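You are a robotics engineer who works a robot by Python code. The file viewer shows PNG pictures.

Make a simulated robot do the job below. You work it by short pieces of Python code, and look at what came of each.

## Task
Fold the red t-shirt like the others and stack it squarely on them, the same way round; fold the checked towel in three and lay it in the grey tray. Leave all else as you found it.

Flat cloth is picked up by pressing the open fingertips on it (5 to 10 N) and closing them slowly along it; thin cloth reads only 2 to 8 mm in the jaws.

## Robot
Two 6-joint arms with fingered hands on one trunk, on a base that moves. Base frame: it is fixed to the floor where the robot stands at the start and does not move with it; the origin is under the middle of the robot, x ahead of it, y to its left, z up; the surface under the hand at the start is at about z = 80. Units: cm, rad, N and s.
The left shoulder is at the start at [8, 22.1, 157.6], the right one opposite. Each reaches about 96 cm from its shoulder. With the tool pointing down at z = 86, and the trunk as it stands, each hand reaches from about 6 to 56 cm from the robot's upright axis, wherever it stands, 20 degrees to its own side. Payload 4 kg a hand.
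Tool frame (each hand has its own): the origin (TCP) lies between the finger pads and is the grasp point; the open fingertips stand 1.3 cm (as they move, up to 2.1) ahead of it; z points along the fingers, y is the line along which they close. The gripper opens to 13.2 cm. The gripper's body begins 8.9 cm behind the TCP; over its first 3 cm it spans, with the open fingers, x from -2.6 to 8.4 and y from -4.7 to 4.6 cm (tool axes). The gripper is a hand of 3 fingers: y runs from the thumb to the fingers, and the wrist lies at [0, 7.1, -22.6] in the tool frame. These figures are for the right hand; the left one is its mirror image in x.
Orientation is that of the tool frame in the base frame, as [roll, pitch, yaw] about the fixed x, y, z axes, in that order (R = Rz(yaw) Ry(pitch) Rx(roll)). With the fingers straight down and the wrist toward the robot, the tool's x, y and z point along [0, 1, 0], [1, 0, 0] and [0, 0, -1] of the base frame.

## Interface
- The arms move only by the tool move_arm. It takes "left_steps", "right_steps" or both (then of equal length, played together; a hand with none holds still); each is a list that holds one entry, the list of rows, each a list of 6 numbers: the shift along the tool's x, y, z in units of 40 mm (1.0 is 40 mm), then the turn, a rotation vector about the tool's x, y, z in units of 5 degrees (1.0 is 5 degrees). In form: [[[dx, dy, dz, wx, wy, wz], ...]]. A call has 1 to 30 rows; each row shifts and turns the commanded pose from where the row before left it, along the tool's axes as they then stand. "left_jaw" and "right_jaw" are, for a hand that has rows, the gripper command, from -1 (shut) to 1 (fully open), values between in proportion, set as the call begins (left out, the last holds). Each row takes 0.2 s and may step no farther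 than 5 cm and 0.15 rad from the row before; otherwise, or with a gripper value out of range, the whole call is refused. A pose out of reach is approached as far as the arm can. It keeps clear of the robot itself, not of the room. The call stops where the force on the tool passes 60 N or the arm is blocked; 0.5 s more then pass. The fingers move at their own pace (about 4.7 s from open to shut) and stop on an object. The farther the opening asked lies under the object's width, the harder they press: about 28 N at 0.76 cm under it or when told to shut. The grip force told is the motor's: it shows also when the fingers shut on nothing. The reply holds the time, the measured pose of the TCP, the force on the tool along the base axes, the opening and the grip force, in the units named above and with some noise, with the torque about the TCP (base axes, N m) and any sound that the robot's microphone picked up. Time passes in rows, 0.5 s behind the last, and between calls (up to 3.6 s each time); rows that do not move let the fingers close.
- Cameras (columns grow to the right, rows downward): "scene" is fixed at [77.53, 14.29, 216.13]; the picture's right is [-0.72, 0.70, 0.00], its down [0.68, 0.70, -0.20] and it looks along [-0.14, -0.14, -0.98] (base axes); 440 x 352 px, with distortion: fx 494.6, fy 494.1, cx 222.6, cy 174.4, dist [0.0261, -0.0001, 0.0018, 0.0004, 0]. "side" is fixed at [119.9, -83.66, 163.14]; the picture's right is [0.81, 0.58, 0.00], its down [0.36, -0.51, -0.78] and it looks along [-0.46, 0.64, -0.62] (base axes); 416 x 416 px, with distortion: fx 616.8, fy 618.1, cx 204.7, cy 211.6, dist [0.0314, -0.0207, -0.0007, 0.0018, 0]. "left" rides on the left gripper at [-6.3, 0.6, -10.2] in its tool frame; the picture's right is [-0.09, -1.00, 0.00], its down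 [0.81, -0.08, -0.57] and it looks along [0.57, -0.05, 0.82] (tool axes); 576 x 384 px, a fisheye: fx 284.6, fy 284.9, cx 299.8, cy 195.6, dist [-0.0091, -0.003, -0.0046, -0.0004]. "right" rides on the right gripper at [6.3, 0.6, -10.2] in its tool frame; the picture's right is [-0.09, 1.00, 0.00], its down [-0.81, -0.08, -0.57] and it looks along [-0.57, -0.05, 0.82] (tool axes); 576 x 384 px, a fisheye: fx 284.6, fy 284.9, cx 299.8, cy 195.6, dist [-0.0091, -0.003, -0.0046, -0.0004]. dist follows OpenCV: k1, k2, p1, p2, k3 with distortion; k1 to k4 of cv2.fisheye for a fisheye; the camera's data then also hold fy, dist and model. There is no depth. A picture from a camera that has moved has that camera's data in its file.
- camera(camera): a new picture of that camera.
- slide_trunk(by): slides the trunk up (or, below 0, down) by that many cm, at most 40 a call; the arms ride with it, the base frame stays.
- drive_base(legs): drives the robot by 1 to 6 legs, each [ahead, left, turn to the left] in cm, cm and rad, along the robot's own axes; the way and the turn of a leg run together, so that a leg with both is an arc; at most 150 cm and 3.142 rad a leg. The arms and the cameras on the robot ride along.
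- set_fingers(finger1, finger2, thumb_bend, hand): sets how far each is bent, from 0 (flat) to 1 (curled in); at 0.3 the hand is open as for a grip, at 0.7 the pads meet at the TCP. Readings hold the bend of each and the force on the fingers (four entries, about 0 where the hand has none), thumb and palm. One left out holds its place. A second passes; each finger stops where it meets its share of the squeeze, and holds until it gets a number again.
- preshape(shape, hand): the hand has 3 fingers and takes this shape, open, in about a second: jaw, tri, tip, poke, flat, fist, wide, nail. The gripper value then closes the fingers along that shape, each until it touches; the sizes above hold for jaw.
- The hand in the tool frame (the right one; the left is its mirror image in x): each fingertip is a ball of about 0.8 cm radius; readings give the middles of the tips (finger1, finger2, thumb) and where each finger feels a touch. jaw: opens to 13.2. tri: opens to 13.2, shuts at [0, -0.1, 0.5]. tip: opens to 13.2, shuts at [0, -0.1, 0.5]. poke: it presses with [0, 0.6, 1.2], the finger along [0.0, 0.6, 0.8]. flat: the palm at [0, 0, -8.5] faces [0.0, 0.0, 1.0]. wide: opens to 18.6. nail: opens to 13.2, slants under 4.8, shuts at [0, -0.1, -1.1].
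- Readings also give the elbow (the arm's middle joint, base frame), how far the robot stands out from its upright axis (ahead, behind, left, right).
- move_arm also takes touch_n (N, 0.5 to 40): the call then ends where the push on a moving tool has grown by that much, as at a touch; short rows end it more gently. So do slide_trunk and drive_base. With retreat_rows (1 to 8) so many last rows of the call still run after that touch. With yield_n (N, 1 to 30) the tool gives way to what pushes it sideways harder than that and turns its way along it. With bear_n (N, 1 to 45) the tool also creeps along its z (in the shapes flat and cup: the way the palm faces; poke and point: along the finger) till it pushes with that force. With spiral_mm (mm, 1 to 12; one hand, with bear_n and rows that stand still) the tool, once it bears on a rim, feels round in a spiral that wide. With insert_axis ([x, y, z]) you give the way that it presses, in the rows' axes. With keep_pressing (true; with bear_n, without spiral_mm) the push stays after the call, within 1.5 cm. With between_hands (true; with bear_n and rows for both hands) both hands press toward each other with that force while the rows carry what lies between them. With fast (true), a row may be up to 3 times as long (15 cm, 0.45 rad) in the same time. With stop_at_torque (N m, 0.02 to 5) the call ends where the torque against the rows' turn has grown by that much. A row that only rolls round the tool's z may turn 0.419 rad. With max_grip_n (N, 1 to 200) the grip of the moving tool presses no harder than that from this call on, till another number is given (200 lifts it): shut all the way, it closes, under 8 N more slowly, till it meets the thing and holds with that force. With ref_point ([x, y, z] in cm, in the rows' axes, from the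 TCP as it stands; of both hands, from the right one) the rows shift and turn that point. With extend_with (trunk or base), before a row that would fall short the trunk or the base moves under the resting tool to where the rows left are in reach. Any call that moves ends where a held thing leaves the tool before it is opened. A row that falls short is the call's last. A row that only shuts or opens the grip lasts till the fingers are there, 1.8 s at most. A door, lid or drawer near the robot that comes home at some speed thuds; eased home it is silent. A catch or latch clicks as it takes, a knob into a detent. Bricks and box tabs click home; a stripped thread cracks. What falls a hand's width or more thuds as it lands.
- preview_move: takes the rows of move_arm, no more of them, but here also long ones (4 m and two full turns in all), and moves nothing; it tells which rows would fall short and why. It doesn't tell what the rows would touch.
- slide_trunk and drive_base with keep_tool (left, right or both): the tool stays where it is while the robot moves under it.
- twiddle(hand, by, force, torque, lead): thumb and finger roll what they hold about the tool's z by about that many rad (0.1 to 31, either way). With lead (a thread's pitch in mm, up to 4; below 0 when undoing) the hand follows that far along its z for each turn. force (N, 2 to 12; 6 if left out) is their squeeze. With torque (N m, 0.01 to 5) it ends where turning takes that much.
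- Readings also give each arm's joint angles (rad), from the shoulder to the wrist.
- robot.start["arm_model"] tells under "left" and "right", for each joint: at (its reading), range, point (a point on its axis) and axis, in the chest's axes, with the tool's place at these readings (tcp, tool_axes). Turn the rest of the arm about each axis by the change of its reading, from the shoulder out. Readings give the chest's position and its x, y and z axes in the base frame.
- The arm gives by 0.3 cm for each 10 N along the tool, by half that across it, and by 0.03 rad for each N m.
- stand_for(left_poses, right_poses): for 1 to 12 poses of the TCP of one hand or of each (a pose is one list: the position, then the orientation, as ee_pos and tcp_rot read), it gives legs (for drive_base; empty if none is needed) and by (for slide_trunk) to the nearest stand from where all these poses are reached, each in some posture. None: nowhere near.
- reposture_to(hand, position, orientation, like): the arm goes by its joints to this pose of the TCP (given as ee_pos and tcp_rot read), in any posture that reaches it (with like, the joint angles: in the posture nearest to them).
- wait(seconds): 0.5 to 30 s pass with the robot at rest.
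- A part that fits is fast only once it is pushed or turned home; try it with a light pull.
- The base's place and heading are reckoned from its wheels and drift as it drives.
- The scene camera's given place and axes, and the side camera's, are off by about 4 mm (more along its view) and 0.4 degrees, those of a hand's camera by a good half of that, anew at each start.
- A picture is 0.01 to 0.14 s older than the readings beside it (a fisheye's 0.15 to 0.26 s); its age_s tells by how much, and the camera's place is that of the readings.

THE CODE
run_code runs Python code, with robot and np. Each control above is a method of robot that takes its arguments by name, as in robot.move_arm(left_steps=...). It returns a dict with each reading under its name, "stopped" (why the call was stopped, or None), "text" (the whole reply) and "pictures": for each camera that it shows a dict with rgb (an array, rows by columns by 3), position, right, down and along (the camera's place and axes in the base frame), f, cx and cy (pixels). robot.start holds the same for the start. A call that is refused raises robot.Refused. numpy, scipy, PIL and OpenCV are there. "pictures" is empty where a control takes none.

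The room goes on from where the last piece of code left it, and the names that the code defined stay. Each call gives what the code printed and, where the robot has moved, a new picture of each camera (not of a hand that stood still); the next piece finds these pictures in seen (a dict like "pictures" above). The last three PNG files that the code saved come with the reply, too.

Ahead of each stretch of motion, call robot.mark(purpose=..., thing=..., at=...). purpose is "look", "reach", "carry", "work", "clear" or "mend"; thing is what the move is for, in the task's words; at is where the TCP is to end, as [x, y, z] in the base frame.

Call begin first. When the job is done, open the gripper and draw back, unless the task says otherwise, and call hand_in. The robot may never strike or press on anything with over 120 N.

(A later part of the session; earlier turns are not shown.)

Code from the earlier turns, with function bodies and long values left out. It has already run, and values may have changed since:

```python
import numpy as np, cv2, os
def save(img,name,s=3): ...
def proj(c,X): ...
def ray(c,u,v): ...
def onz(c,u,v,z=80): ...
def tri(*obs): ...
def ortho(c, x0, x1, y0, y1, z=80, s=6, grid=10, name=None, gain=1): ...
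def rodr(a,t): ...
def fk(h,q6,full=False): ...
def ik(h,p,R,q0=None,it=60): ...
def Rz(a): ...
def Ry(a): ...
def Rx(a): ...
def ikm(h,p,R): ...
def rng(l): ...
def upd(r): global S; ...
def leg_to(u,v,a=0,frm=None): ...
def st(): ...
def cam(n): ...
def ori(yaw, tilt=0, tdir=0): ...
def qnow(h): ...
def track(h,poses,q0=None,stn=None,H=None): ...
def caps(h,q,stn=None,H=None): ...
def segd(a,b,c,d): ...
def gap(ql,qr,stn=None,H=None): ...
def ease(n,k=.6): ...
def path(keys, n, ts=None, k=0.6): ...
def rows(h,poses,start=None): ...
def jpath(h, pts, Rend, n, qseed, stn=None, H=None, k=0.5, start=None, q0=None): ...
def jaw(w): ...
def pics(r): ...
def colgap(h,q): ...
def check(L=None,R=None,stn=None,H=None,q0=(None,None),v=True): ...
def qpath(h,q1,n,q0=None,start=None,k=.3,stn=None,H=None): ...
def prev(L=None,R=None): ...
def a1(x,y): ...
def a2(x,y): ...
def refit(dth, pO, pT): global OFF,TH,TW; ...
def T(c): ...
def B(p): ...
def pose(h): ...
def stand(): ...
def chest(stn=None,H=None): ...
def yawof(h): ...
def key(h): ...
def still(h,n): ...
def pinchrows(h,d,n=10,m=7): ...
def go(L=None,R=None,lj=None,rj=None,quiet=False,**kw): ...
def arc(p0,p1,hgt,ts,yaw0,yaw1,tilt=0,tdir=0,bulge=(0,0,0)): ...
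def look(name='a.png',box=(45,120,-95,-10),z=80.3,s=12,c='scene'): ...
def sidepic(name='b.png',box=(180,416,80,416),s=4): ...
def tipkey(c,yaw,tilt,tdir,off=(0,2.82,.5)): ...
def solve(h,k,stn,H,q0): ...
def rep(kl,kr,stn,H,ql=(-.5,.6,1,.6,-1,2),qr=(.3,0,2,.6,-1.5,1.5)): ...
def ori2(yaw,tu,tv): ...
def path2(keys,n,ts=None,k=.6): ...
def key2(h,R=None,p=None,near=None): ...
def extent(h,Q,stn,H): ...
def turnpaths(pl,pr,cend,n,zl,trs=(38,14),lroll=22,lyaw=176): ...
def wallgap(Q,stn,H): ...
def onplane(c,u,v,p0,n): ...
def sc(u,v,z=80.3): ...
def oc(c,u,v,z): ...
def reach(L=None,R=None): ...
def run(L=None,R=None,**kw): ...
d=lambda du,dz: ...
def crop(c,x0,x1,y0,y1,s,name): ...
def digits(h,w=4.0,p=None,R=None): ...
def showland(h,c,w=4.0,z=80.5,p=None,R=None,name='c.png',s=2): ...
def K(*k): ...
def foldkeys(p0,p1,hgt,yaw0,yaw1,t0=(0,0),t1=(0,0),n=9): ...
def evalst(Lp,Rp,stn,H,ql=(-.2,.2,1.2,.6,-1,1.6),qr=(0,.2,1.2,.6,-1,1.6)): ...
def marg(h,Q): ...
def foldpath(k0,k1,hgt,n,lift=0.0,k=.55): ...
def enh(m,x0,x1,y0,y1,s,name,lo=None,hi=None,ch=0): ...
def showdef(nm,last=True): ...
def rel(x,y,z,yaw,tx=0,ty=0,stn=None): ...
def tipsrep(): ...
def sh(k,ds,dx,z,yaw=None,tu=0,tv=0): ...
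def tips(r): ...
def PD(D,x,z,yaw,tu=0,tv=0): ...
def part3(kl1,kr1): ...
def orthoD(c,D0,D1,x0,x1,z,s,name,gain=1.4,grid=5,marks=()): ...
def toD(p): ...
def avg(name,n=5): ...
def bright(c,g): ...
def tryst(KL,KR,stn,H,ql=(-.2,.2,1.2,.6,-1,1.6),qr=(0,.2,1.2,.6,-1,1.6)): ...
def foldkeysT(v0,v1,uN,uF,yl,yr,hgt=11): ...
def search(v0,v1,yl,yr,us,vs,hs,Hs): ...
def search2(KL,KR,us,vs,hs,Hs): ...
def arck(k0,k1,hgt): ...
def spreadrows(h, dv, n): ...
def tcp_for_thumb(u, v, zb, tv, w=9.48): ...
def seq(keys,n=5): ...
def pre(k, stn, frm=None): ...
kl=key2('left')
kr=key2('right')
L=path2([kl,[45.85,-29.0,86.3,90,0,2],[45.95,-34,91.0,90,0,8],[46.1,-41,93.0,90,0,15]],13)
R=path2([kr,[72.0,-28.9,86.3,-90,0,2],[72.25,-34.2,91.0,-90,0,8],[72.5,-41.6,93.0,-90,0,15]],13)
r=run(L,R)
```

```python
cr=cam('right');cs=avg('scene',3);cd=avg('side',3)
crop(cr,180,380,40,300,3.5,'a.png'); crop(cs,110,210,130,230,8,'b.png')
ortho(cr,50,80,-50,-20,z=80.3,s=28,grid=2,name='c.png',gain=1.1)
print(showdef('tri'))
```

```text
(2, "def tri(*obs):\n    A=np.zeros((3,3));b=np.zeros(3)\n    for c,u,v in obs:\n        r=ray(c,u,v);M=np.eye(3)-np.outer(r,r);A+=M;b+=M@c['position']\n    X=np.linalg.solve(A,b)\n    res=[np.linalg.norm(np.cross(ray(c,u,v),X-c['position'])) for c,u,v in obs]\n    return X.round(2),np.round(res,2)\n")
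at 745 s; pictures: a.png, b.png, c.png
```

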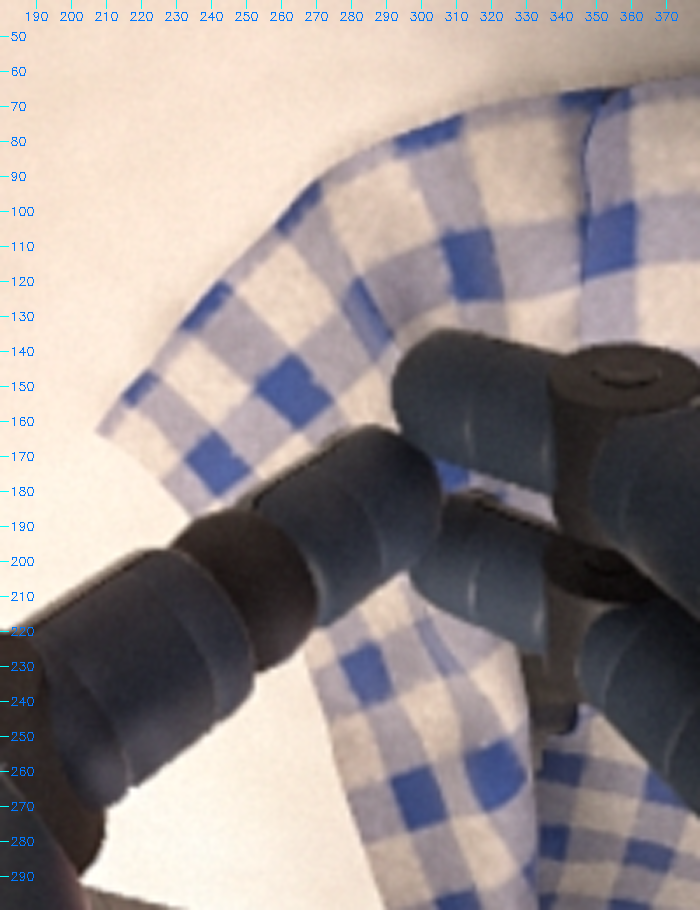

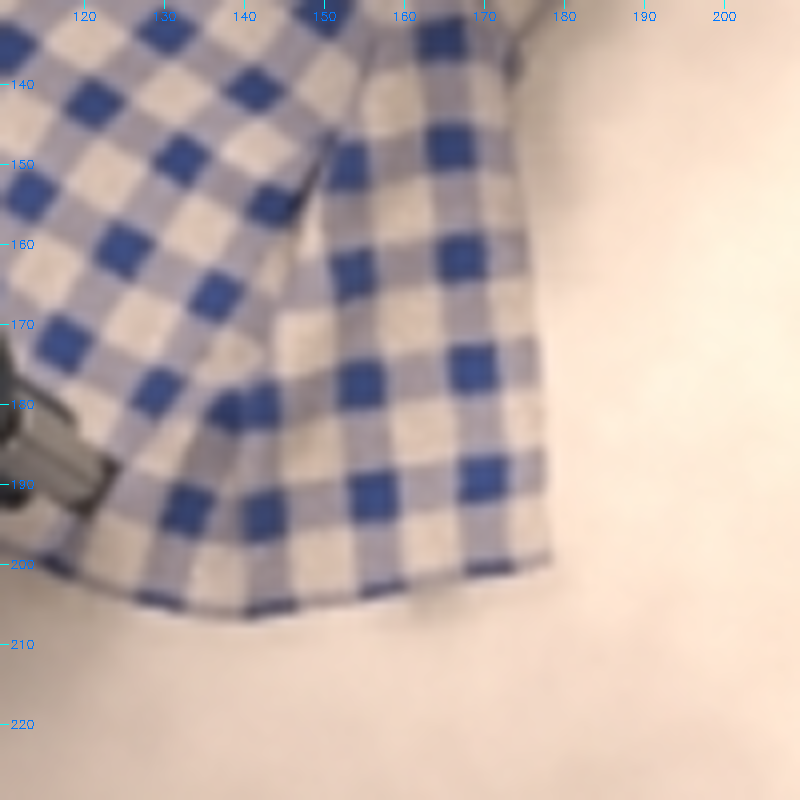

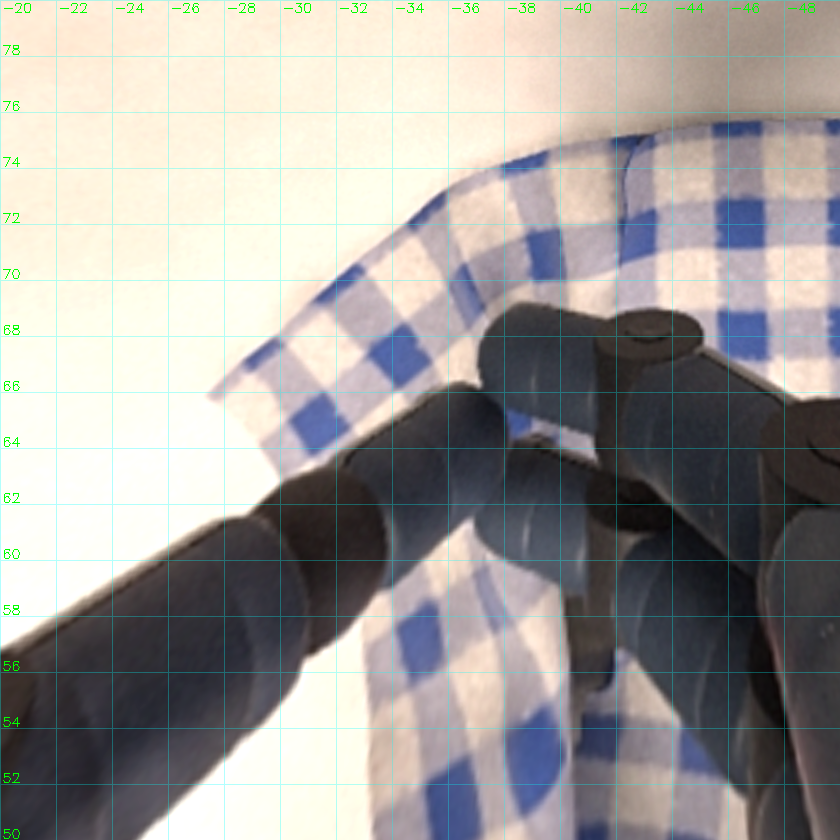

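```python
for nm,a,b in [('D',(207.5,163),(178.5,199.5)),('sq1',(242,172),(170,189.3)),('sq2',(263.5,151),(156,191.5)),('sq1b',(284.5,232),(167,161.5)),('sq1c',(299,267),(165.7,148))]:
    print(nm,tri((cr,*a),(cs,*b)))
print(np.round(onz(cr,207.5,163,80.4),2),np.round(onz(cs,178.5,199.5,80.4),2))
```

```text
D (array([ 66.66, -28.51,  81.66]), array([0.03, 0.03]))
sq1 (array([ 65.39, -32.03,  81.18]), array([0.06, 0.06]))
sq2 (array([ 67.9 , -34.97,  81.57]), array([0.12, 0.12]))
sq1b (array([ 59.33, -36.3 ,  82.74]), array([0.23, 0.23]))
sq1c (array([ 56.5 , -38.1 ,  84.71]), array([0.25, 0.25]))
[ 65.89 -27.53  80.4 ] [ 66.58 -28.69  80.4 ]
at 745 s; pictures: none, as the robot has not moved
```

```python
kr=key2('right')
robot.mark(purpose='mend',thing='checked towel',at=B([64.25,-29.6,81.5]))
R=path2([kr,[68.5,-34.5,90.0,-72,0,6],[64.7,-30.0,85.5,-58,0,0.5],[64.25,-29.6,82.6,-56,0,0]],16)
r=run(None,R,rj=jaw(4.3))
print(tips(r))
showland('right',cam('right'),w=4.3,z=80.3,name='c.png',s=2)
sidepic('b.png',(170,416,0,320),3)
```

```text
right err 0.02 margin [1.4  1.07 0.92 1.98 0.85 1.12] maxdq 0.07 elbow z 118 qend [-0.47  0.27  0.96  0.75 -1.07  1.63] step 1.8 0.067
gap 5.1
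column [np.float64(11.8)]
t 748.2 stopped None stand [ 25.59  -56.47    0.501] H 155.45
left [ 45.99 -41.04  92.86] y [0.   0.97 0.26] z [-0.    0.26 -0.97] F [ 0.4 -0.1  1.4] w 0.0 g 28.3 q [-0.78 -0.36  1.96  0.42 -1.49  1.84]
right [ 64.23 -29.54  82.56] y [ 0.56 -0.83  0.  ] z [ 0. -0. -1.] F [0.4 0.3 0.7] w 4.45 g 0.0 q [-0.47  0.25  0.99  0.74 -1.07  1.64]
{'left': ([[-1.2, 0.07, 0.38], [1.17, 0.07, 0.44], [0.03, -0.42, 0.21]], 28.3), 'right': ([[1.22, 2.97, 0.43], [-1.17, 3.03, 0.51], [-0.01, -3.1, 0.39]], 0.0)}
None
at 748 s; pictures: scene, right, side, c.png, b.png
```

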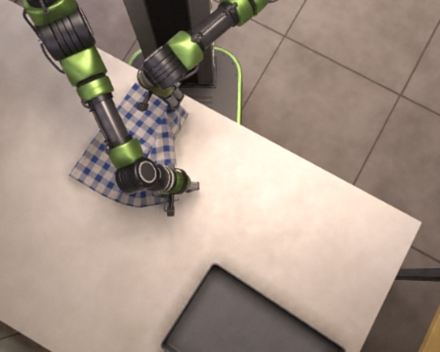

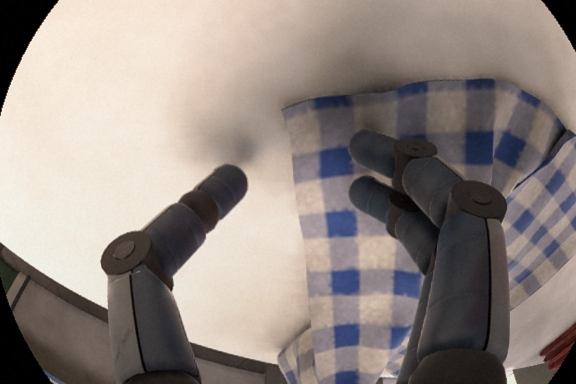

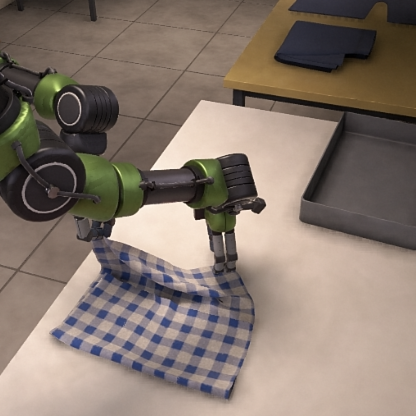

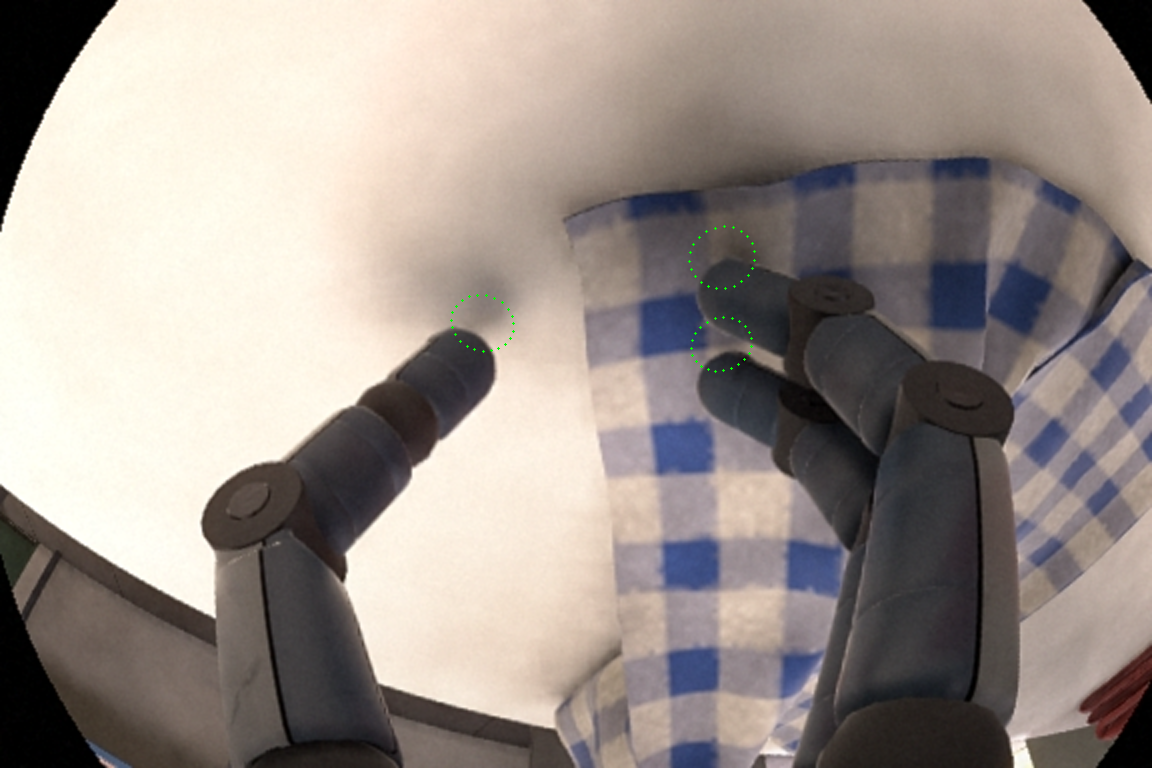

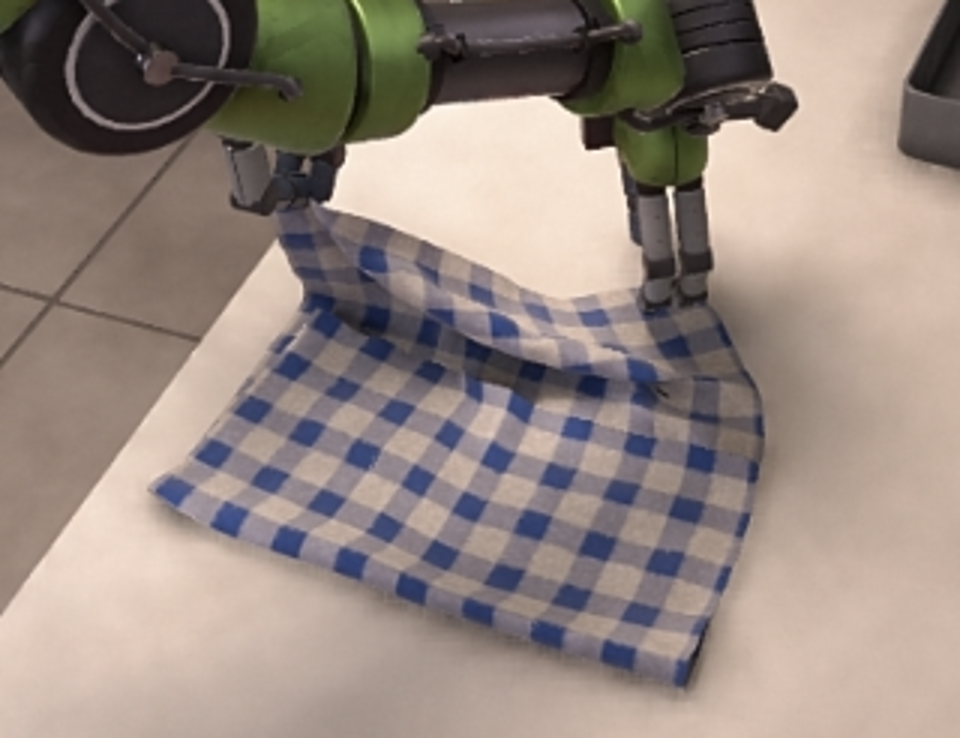

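```python
r=go(None,still('right',7),bear_n=6)
r=go(None,pinchrows('right',+1.9,10,7),rj=-1,bear_n=6)
print(tips(r))
```

```text
t 750.1 stopped None stand [ 25.59  -56.47    0.501] H 155.45
left [ 45.96 -41.07  92.87] y [0.   0.97 0.26] z [-0.    0.26 -0.97] F [ 0.4 -0.1  1.4] w 0.0 g 28.0 q [-0.78 -0.35  1.96  0.42 -1.49  1.84]
right [ 64.22 -29.54  81.5 ] y [ 0.56 -0.83  0.  ] z [ 0. -0. -1.] F [-0.8 -1.2  3.6] w 4.45 g 0.0 q [-0.47  0.27  0.92  0.76 -1.04  1.61]
t 752.7 stopped None stand [ 25.59  -56.47    0.501] H 155.44
left [ 46.   -41.08  92.85] y [0.   0.97 0.26] z [-0.    0.26 -0.97] F [ 0.5 -0.1  1.5] w 0.0 g 27.9 q [-0.78 -0.35  1.96  0.42 -1.49  1.84]
right [ 65.38 -31.17  81.56] y [ 0.56 -0.83  0.  ] z [ 0. -0. -1.] F [ 0.1 -0.7  5.5] w 0.0 g 27.8 q [-0.43  0.24  0.96  0.76 -1.07  1.58]
{'left': ([[-1.2, 0.07, 0.38], [1.17, 0.07, 0.44], [0.03, -0.42, 0.21]], 27.9), 'right': ([[1.19, 0.66, 0.54], [-1.21, 0.67, 0.57], [-0.01, -0.79, 0.35]], 27.8)}
None
at 753 s; pictures: scene, right, side
```

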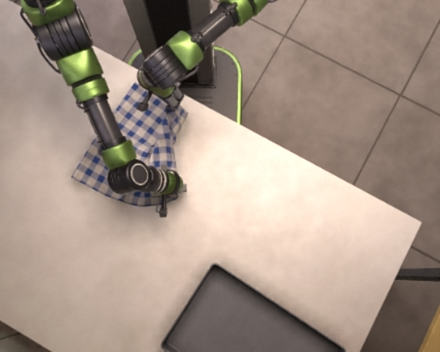

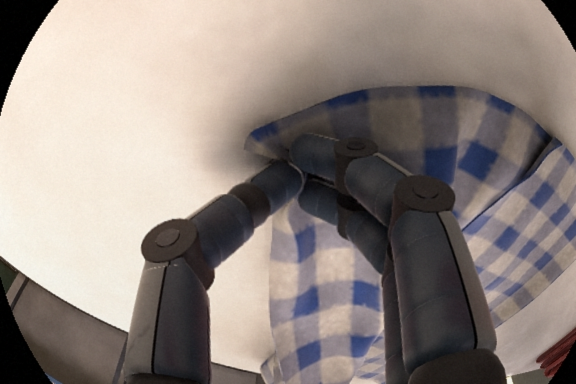

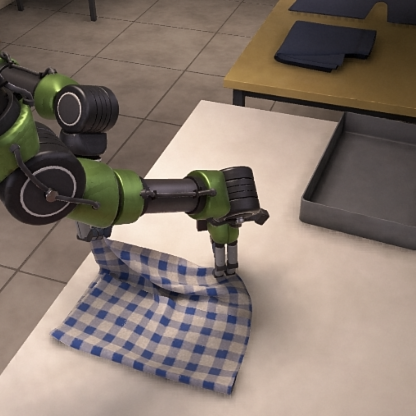

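```python
kr=key2('right')
robot.mark(purpose='work',thing='checked towel',at=B([71.7,-41.8,92.8]))
R=path2([kr,[66.6,-32.0,85.0,-62,0,1],[69.5,-35.5,90.0,-77,0,8],[71.7,-41.8,92.8,-90,0,15]],14)
r=run(None,R)
print(tips(r))
look('a.png',(30,90,-75,-15),80.3,14,c='scene')
sidepic('b.png',(170,416,0,320),3)
```

```text
right err 0.01 margin [1.45 1.04 0.92 1.97 0.88 1.11] maxdq 0.07 elbow z 118 qend [-0.05 -0.11  1.65  0.9  -1.1   1.88] step 1.5 0.066
gap 5.8
column [np.float64(11.4)]
t 756.3 stopped None stand [ 25.59  -56.47    0.501] H 155.45
left [ 46.02 -41.09  92.87] y [0.   0.97 0.26] z [-0.    0.26 -0.97] F [ 1.2 -0.2  1.7] w 0.0 g 27.9 q [-0.78 -0.35  1.96  0.42 -1.49  1.84]
right [ 71.63 -41.75  92.57] y [ 0.   -0.97 -0.25] z [ 0.    0.25 -0.97] F [-1.2  1.   1.1] w 0.0 g 28.4 q [-0.05 -0.12  1.66  0.89 -1.1   1.88]
{'left': ([[-1.2, 0.07, 0.38], [1.17, 0.07, 0.44], [0.03, -0.42, 0.21]], 27.9), 'right': ([[1.22, 0.49, 0.57], [-1.21, 0.67, 0.57], [-0.03, -0.73, 0.48]], 28.4)}
None
at 756 s; pictures: scene, right, side, a.png, b.png
```

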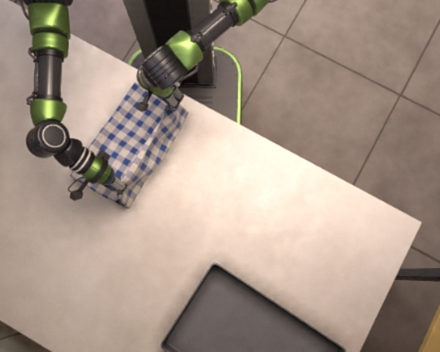

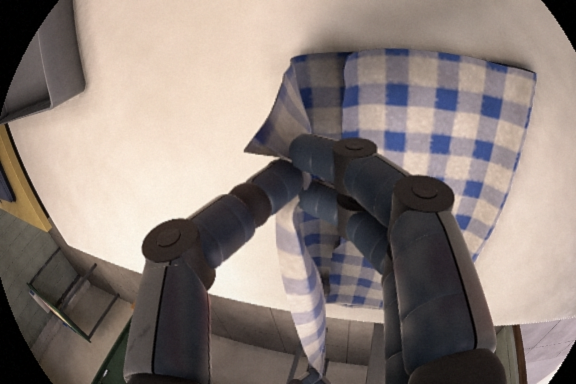

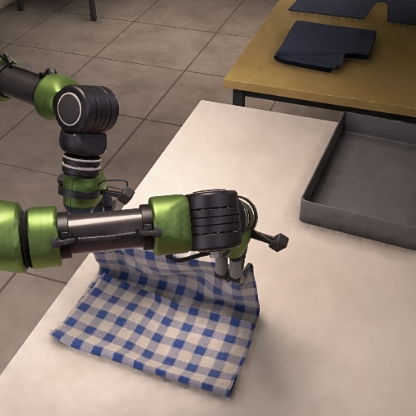

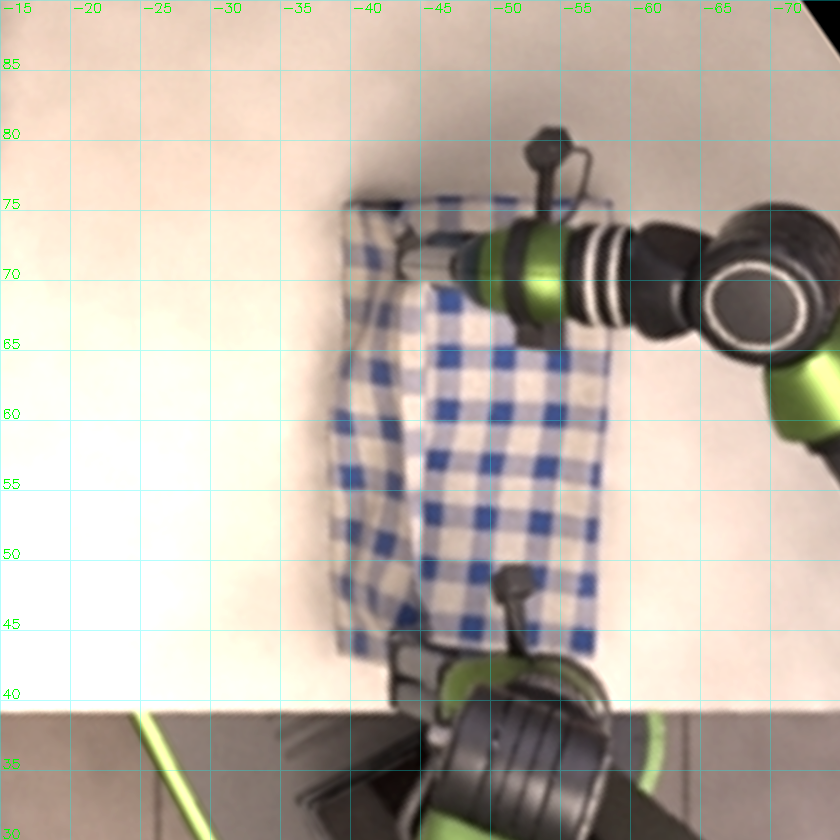

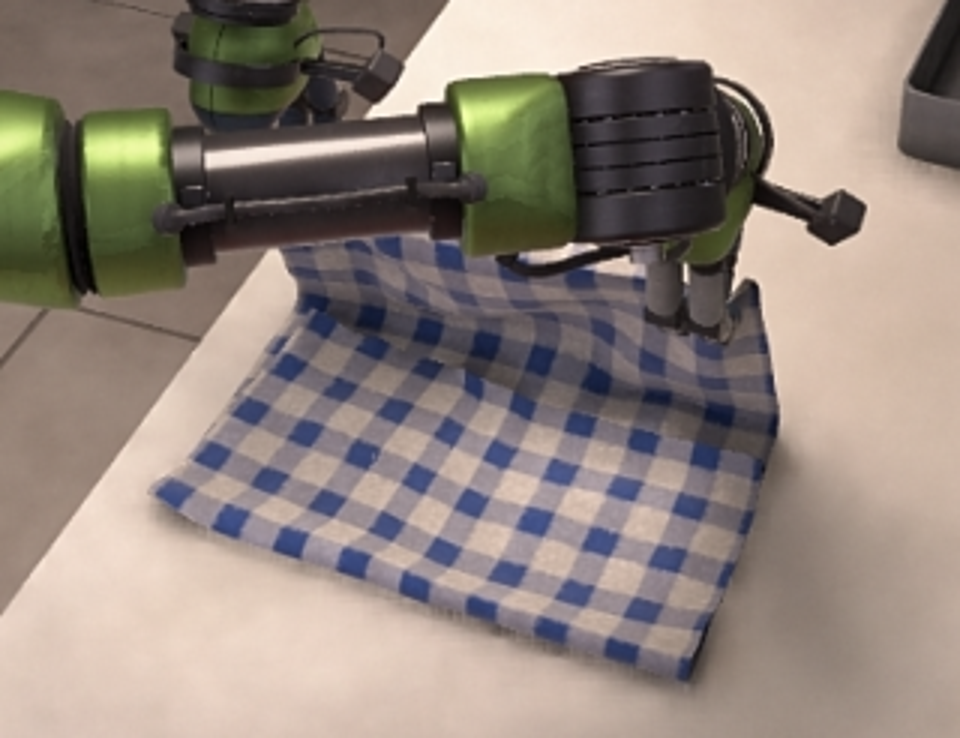

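```python
kl=key2('left');kr=key2('right')
for tl,tr in ((30,30),(38,38),(45,45)):
    L=path2([kl,[46.05,-47.2,91.0,90,0,tl*.68],[46.1,-51.7,87.6,90,0,tl*.9],[46.1,-52.9,85.0,90,0,tl]],13)
    R=path2([kr,[71.6,-47.9,91.0,-90,0,tr*.68],[71.55,-52.4,87.6,-90,0,tr*.9],[71.55,-53.6,85.0,-90,0,tr]],13)
    print(tl,tr); 
    try: check(L,R); reach(L,R)
    except Exception as e: print('X',e)
```

```text
30 30
left err 0.01 margin [0.57 0.81 0.62 2.45 0.52 0.67] maxdq 0.06 elbow z 118 qend [-1.3  -0.06  1.45  0.13 -1.27  2.33] step 1.6 0.032
right err 0.02 margin [1.4  0.95 0.91 1.6  0.6  1.14] maxdq 0.08 elbow z 118 qend [ 0.47 -0.14  1.31  1.26 -1.4   1.2 ] step 1.6 0.032
gap 3.9
column [np.float64(10.9), np.float64(8.3)]
38 38
left err 0.02 margin [0.51 0.81 0.62 2.46 0.52 0.58] maxdq 0.07 elbow z 118 qend [-1.36  0.01  1.35  0.03 -1.33  2.42] step 1.6 0.042
right err 0.02 margin [1.33 0.96 0.92 1.5  0.5  1.16] maxdq 0.08 elbow z 118 qend [ 0.54 -0.1   1.18  1.37 -1.5   1.09] step 1.6 0.043
gap 2.3
column [np.float64(10.6), np.float64(8.4)]
45 45
left err 0.02 margin [0.47 0.81 0.62 2.46 0.52 0.52] maxdq 0.1 elbow z 118 qend [-1.4   0.08  1.23 -0.05 -1.38  2.48] step 1.8 0.055
right err 0.0 margin [1.28 0.96 0.92 1.41 0.41 1.16] maxdq 0.09 elbow z 118 qend [ 0.59 -0.05  1.04  1.45 -1.6   0.99] step 1.8 0.055
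gap 1.3
column [np.float64(10.3), np.float64(8.6)]
at 756 s; pictures: scene, side
```

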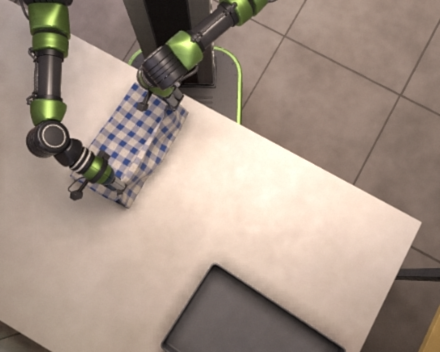

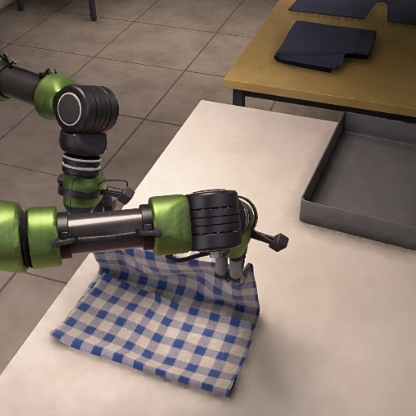

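```python
tl,tr=27,45
L=path2([kl,[46.05,-47.2,91.0,90,0,20],[46.1,-51.8,87.3,90,0,25],[46.1,-53.1,84.4,90,0,tl]],13)
R=path2([kr,[71.6,-47.9,91.0,-90,0,tr*.68],[71.55,-52.4,87.7,-90,0,tr*.9],[71.55,-53.6,85.2,-90,0,tr]],13)
r=run(L,R)
print(tips(r))
look('a.png',(30,90,-75,-15),80.3,14,c='scene')
sidepic('b.png',(170,416,0,320),3)
```

```text
left err 0.01 margin [0.59 0.81 0.62 2.45 0.52 0.7 ] maxdq 0.06 elbow z 118 qend [-1.28 -0.07  1.46  0.17 -1.23  2.3 ] step 1.6 0.024
right err 0.02 margin [1.28 0.96 0.92 1.41 0.41 1.16] maxdq 0.09 elbow z 118 qend [ 0.59 -0.05  1.05  1.45 -1.6   0.99] step 1.8 0.055
gap 5.1
column [np.float64(11.0), np.float64(8.6)]
t 760.1 stopped None stand [ 25.59  -56.47    0.501] H 155.45
left [ 46.2  -53.13  84.38] y [-0.    0.89  0.46] z [ 0.    0.46 -0.89] F [0.6 0.1 2.8] w 0.0 g 28.4 q [-1.29 -0.08  1.46  0.17 -1.23  2.31]
right [ 71.56 -53.62  85.18] y [-0.   -0.7  -0.71] z [-0.    0.71 -0.7 ] F [-0.9  1.2  2.6] w 0.0 g 28.3 q [ 0.6  -0.06  1.06  1.45 -1.61  1.  ]
{'left': ([[-1.2, 0.07, 0.38], [1.17, 0.07, 0.44], [0.03, -0.42, 0.21]], 28.4), 'right': ([[1.22, 0.49, 0.57], [-1.21, 0.67, 0.57], [-0.03, -0.73, 0.48]], 28.3)}
None
at 760 s; pictures: scene, right, left, side, a.png, b.png
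```

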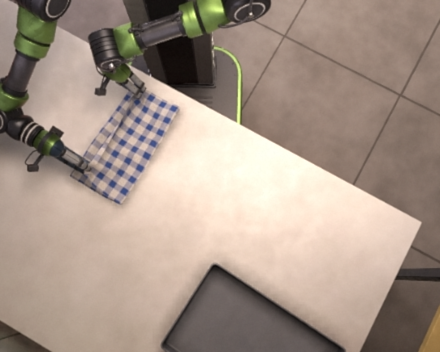

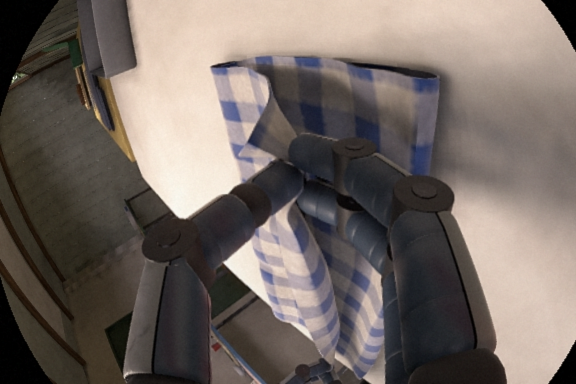

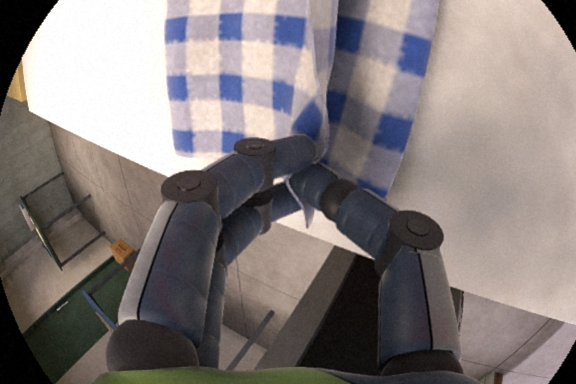

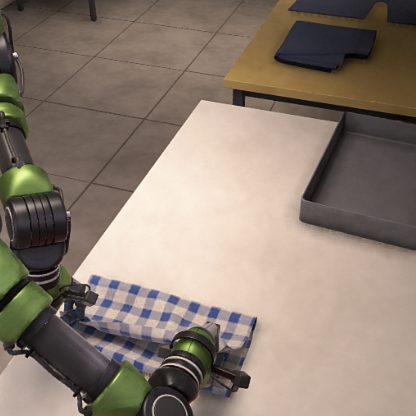

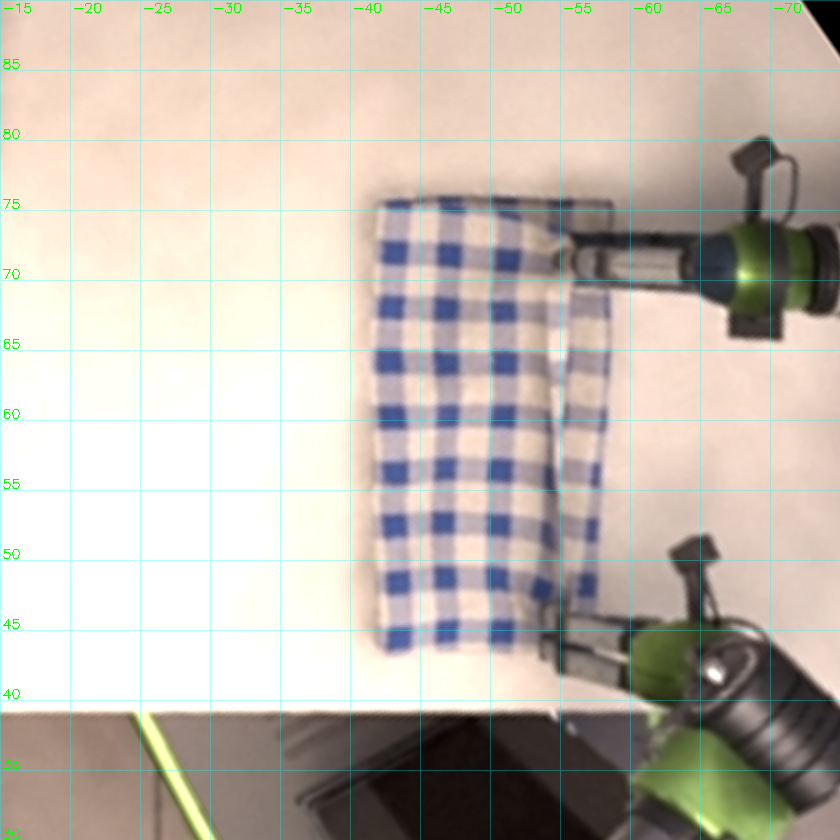

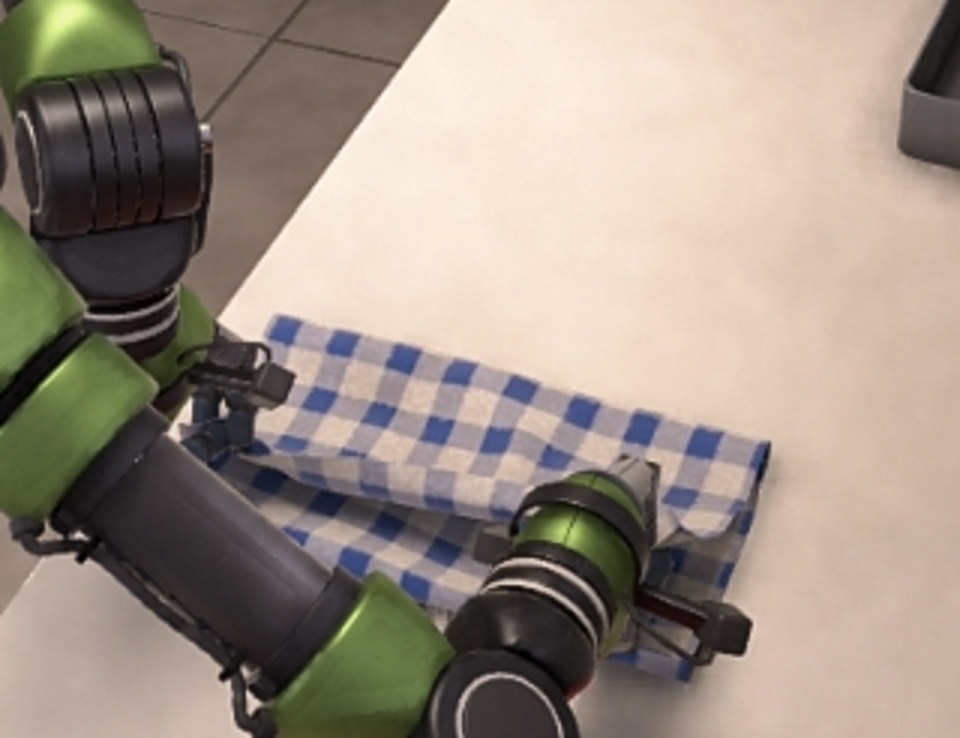

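```python
robot.mark(purpose='clear',thing='checked towel',at=B([46.2,-53.1,84.4]))
r=go(still('left',9),still('right',9),lj=jaw(7.2),rj=jaw(7.2))
print(tips(r))
look('a.png',(30,90,-75,-15),80.3,14,c='scene')
sidepic('b.png',(170,416,0,320),3)
```

```text
t 763.5 stopped None stand [ 25.59  -56.47    0.501] H 155.45
left [ 46.17 -53.13  84.38] y [-0.    0.89  0.46] z [ 0.    0.46 -0.89] F [0.2 0.2 2.6] w 7.2 g 0.0 q [-1.29 -0.08  1.46  0.17 -1.23  2.31]
right [ 71.55 -53.63  85.22] y [-0.   -0.7  -0.71] z [-0.    0.71 -0.7 ] F [-0.4  1.5  6.4] w 7.23 g 0.0 q [ 0.6  -0.06  1.06  1.45 -1.61  1.  ]
{'left': ([[-1.18, 4.44, 0.56], [1.12, 4.41, 0.5], [0.01, -4.54, 0.44]], 0.0), 'right': ([[1.28, 4.39, 0.53], [-1.2, 4.53, 0.51], [0.06, -4.5, 0.37]], 0.0)}
None
at 764 s; pictures: scene, right, left, side, a.png, b.png
```

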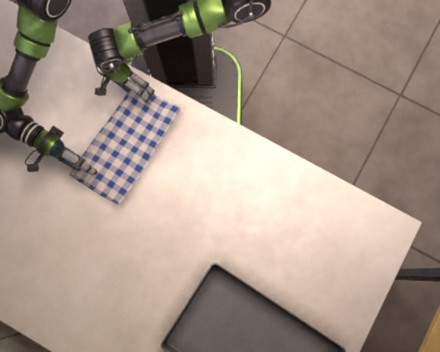

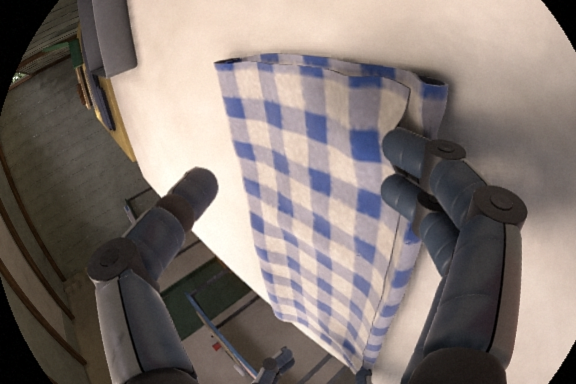

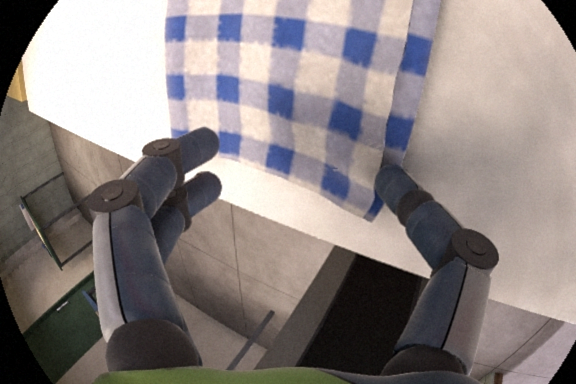

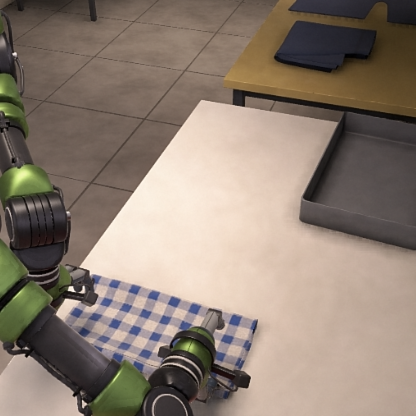

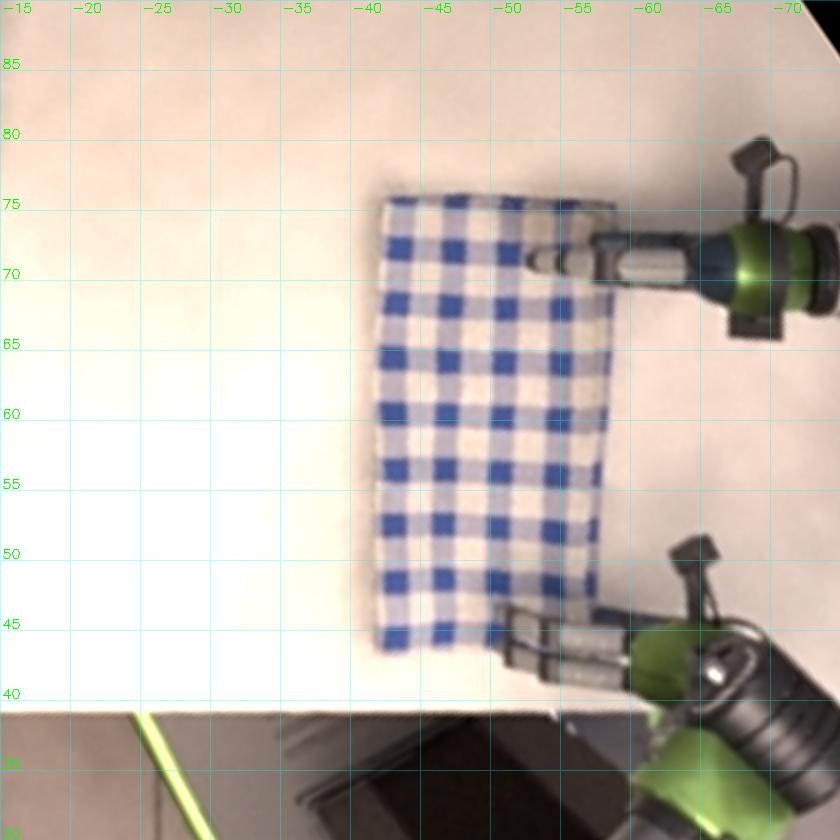

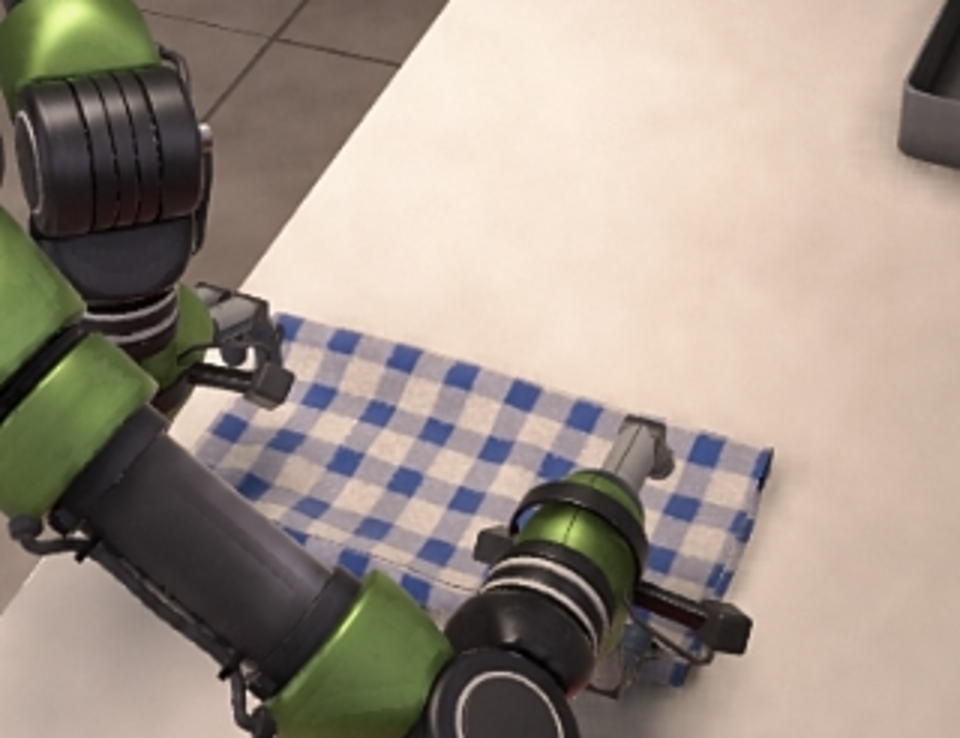

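```python
cs=avg('scene',4); cd=avg('side',4)
ortho(cs,70,110,-20,35,z=85.7,s=16,grid=5,name='a.png',gain=1.6)
ortho(cd,70,110,-20,35,z=85.7,s=16,grid=5,name='b.png',gain=1.6)
ortho(cd,70,110,-20,35,z=80.4,s=16,grid=5,name='c.png',gain=1.6)
for stn in [(30,1,-.05),(28,1,-.05)]:
  for H in (155.45,152,149):
    print(stn,H)
    for kk in [(75,102,25),(82,102,25),(84,95,25),(90,89,25),(94.5,83.6,25),(94.5,83.6,15)]:
        o=[]
        for h,v,q0 in (('left',21,(0,.2,1.2,.6,-1,0)),('right',-5,(0,.2,1.2,.6,-1,0))):
            Q,E=track(h,[K(kk[0],v,kk[1],-3,kk[2],0)]*4,np.array(q0),stn,H); o+=[round(E[-1],2),np.round(Q[-1][[2,4]],2)]
        print('   ',kk,*o)
```

```text
(30, 1, -0.05) 155.45
    (75, 102, 25) 2.42 [ 2.06 -2.01] 1.8 [ 1.9  -2.01]
    (82, 102, 25) 2.44 [ 1.86 -2.01] 1.44 [ 1.68 -2.01]
    (84, 95, 25) 0.0 [ 1.59 -1.94] 0.0 [ 1.41 -1.87]
    (90, 89, 25) 0.01 [ 1.15 -1.7 ] 0.0 [ 0.91 -1.6 ]
    (94.5, 83.6, 25) 0.01 [ 0.53 -1.36] 2.36 [ 0.33 -1.25]
    (94.5, 83.6, 15) 1.92 [ 0.34 -1.45] 4.68 [ 0.33 -1.42]
(30, 1, -0.05) 152
    (75, 102, 25) 3.91 [ 2.15 -2.01] 3.38 [ 2.   -2.01]
    (82, 102, 25) 4.01 [ 1.96 -2.01] 3.12 [ 1.79 -2.01]
    (84, 95, 25) 0.59 [ 1.69 -2.01] 0.0 [ 1.51 -1.97]
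    (90, 89, 25) 0.0 [ 1.28 -1.81] 0.0 [ 1.07 -1.72]
    (94.5, 83.6, 25) 0.0 [ 0.81 -1.54] 0.18 [ 0.21 -1.25]
    (94.5, 83.6, 15) 0.01 [ 0.34 -1.51] 2.85 [ 0.36 -1.49]
(30, 1, -0.05) 149
    (75, 102, 25) 5.17 [ 2.24 -2.01] 4.72 [ 2.08 -2.01]
    (82, 102, 25) 5.34 [ 2.05 -2.01] 4.53 [ 1.87 -2.01]
    (84, 95, 25) 2.06 [ 1.78 -2.01] 0.92 [ 1.6  -2.01]
    (90, 89, 25) 0.0 [ 1.38 -1.9 ] 0.0 [ 1.18 -1.82]
    (94.5, 83.6, 25) 0.0 [ 0.97 -1.66] 0.02 [ 0.64 -1.51]
    (94.5, 83.6, 15) 0.0 [ 0.68 -1.72] 1.44 [ 0.33 -1.54]
(28, 1, -0.05) 155.45
    (75, 102, 25) 2.49 [ 2.01 -2.01] 1.77 [ 1.84 -2.01]
    (82, 102, 25) 2.33 [ 1.8  -2.01] 1.2 [ 1.61 -2.01]
    (84, 95, 25) 0.0 [ 1.52 -1.93] 0.0 [ 1.33 -1.85]
    (90, 89, 25) 0.02 [ 1.06 -1.67] 0.0 [ 0.78 -1.55]
    (94.5, 83.6, 25) 0.5 [ 0.26 -1.22] 3.53 [ 0.03 -1.09]
    (94.5, 83.6, 15) 3.2 [ 0.33 -1.44] 5.86 [ 0.38 -1.44]
(28, 1, -0.05) 152
    (75, 102, 25) 4.0 [ 2.1  -2.01] 3.37 [ 1.94 -2.01]
    (82, 102, 25) 3.93 [ 1.9  -2.01] 2.92 [ 1.72 -2.01]
    (84, 95, 25) 0.37 [ 1.62 -2.01] 0.0 [ 1.44 -1.95]
    (90, 89, 25) 0.0 [ 1.2  -1.79] 0.0 [ 0.96 -1.68]
    (94.5, 83.6, 25) 0.0 [ 0.64 -1.48] 1.74 [ 0.33 -1.31]
    (94.5, 83.6, 15) 1.28 [ 0.41 -1.54] 4.17 [ 0.33 -1.48]
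(28, 1, -0.05) 149
    (75, 102, 25) 5.28 [ 2.19 -2.01] 4.72 [ 2.02 -2.01]
    (82, 102, 25) 5.28 [ 1.99 -2.01] 4.35 [ 1.8  -2.01]
    (84, 95, 25) 1.88 [ 1.71 -2.01] 0.59 [ 1.52 -2.01]
    (90, 89, 25) 0.0 [ 1.3  -1.88] 0.0 [ 1.08 -1.78]
    (94.5, 83.6, 25) 0.0 [ 0.84 -1.61] 0.02 [ 0.29 -1.35]
    (94.5, 83.6, 15) 0.01 [ 0.41 -1.6 ] 2.61 [ 0.41 -1.56]
at 764 s; pictures: a.png, b.png, c.png
```

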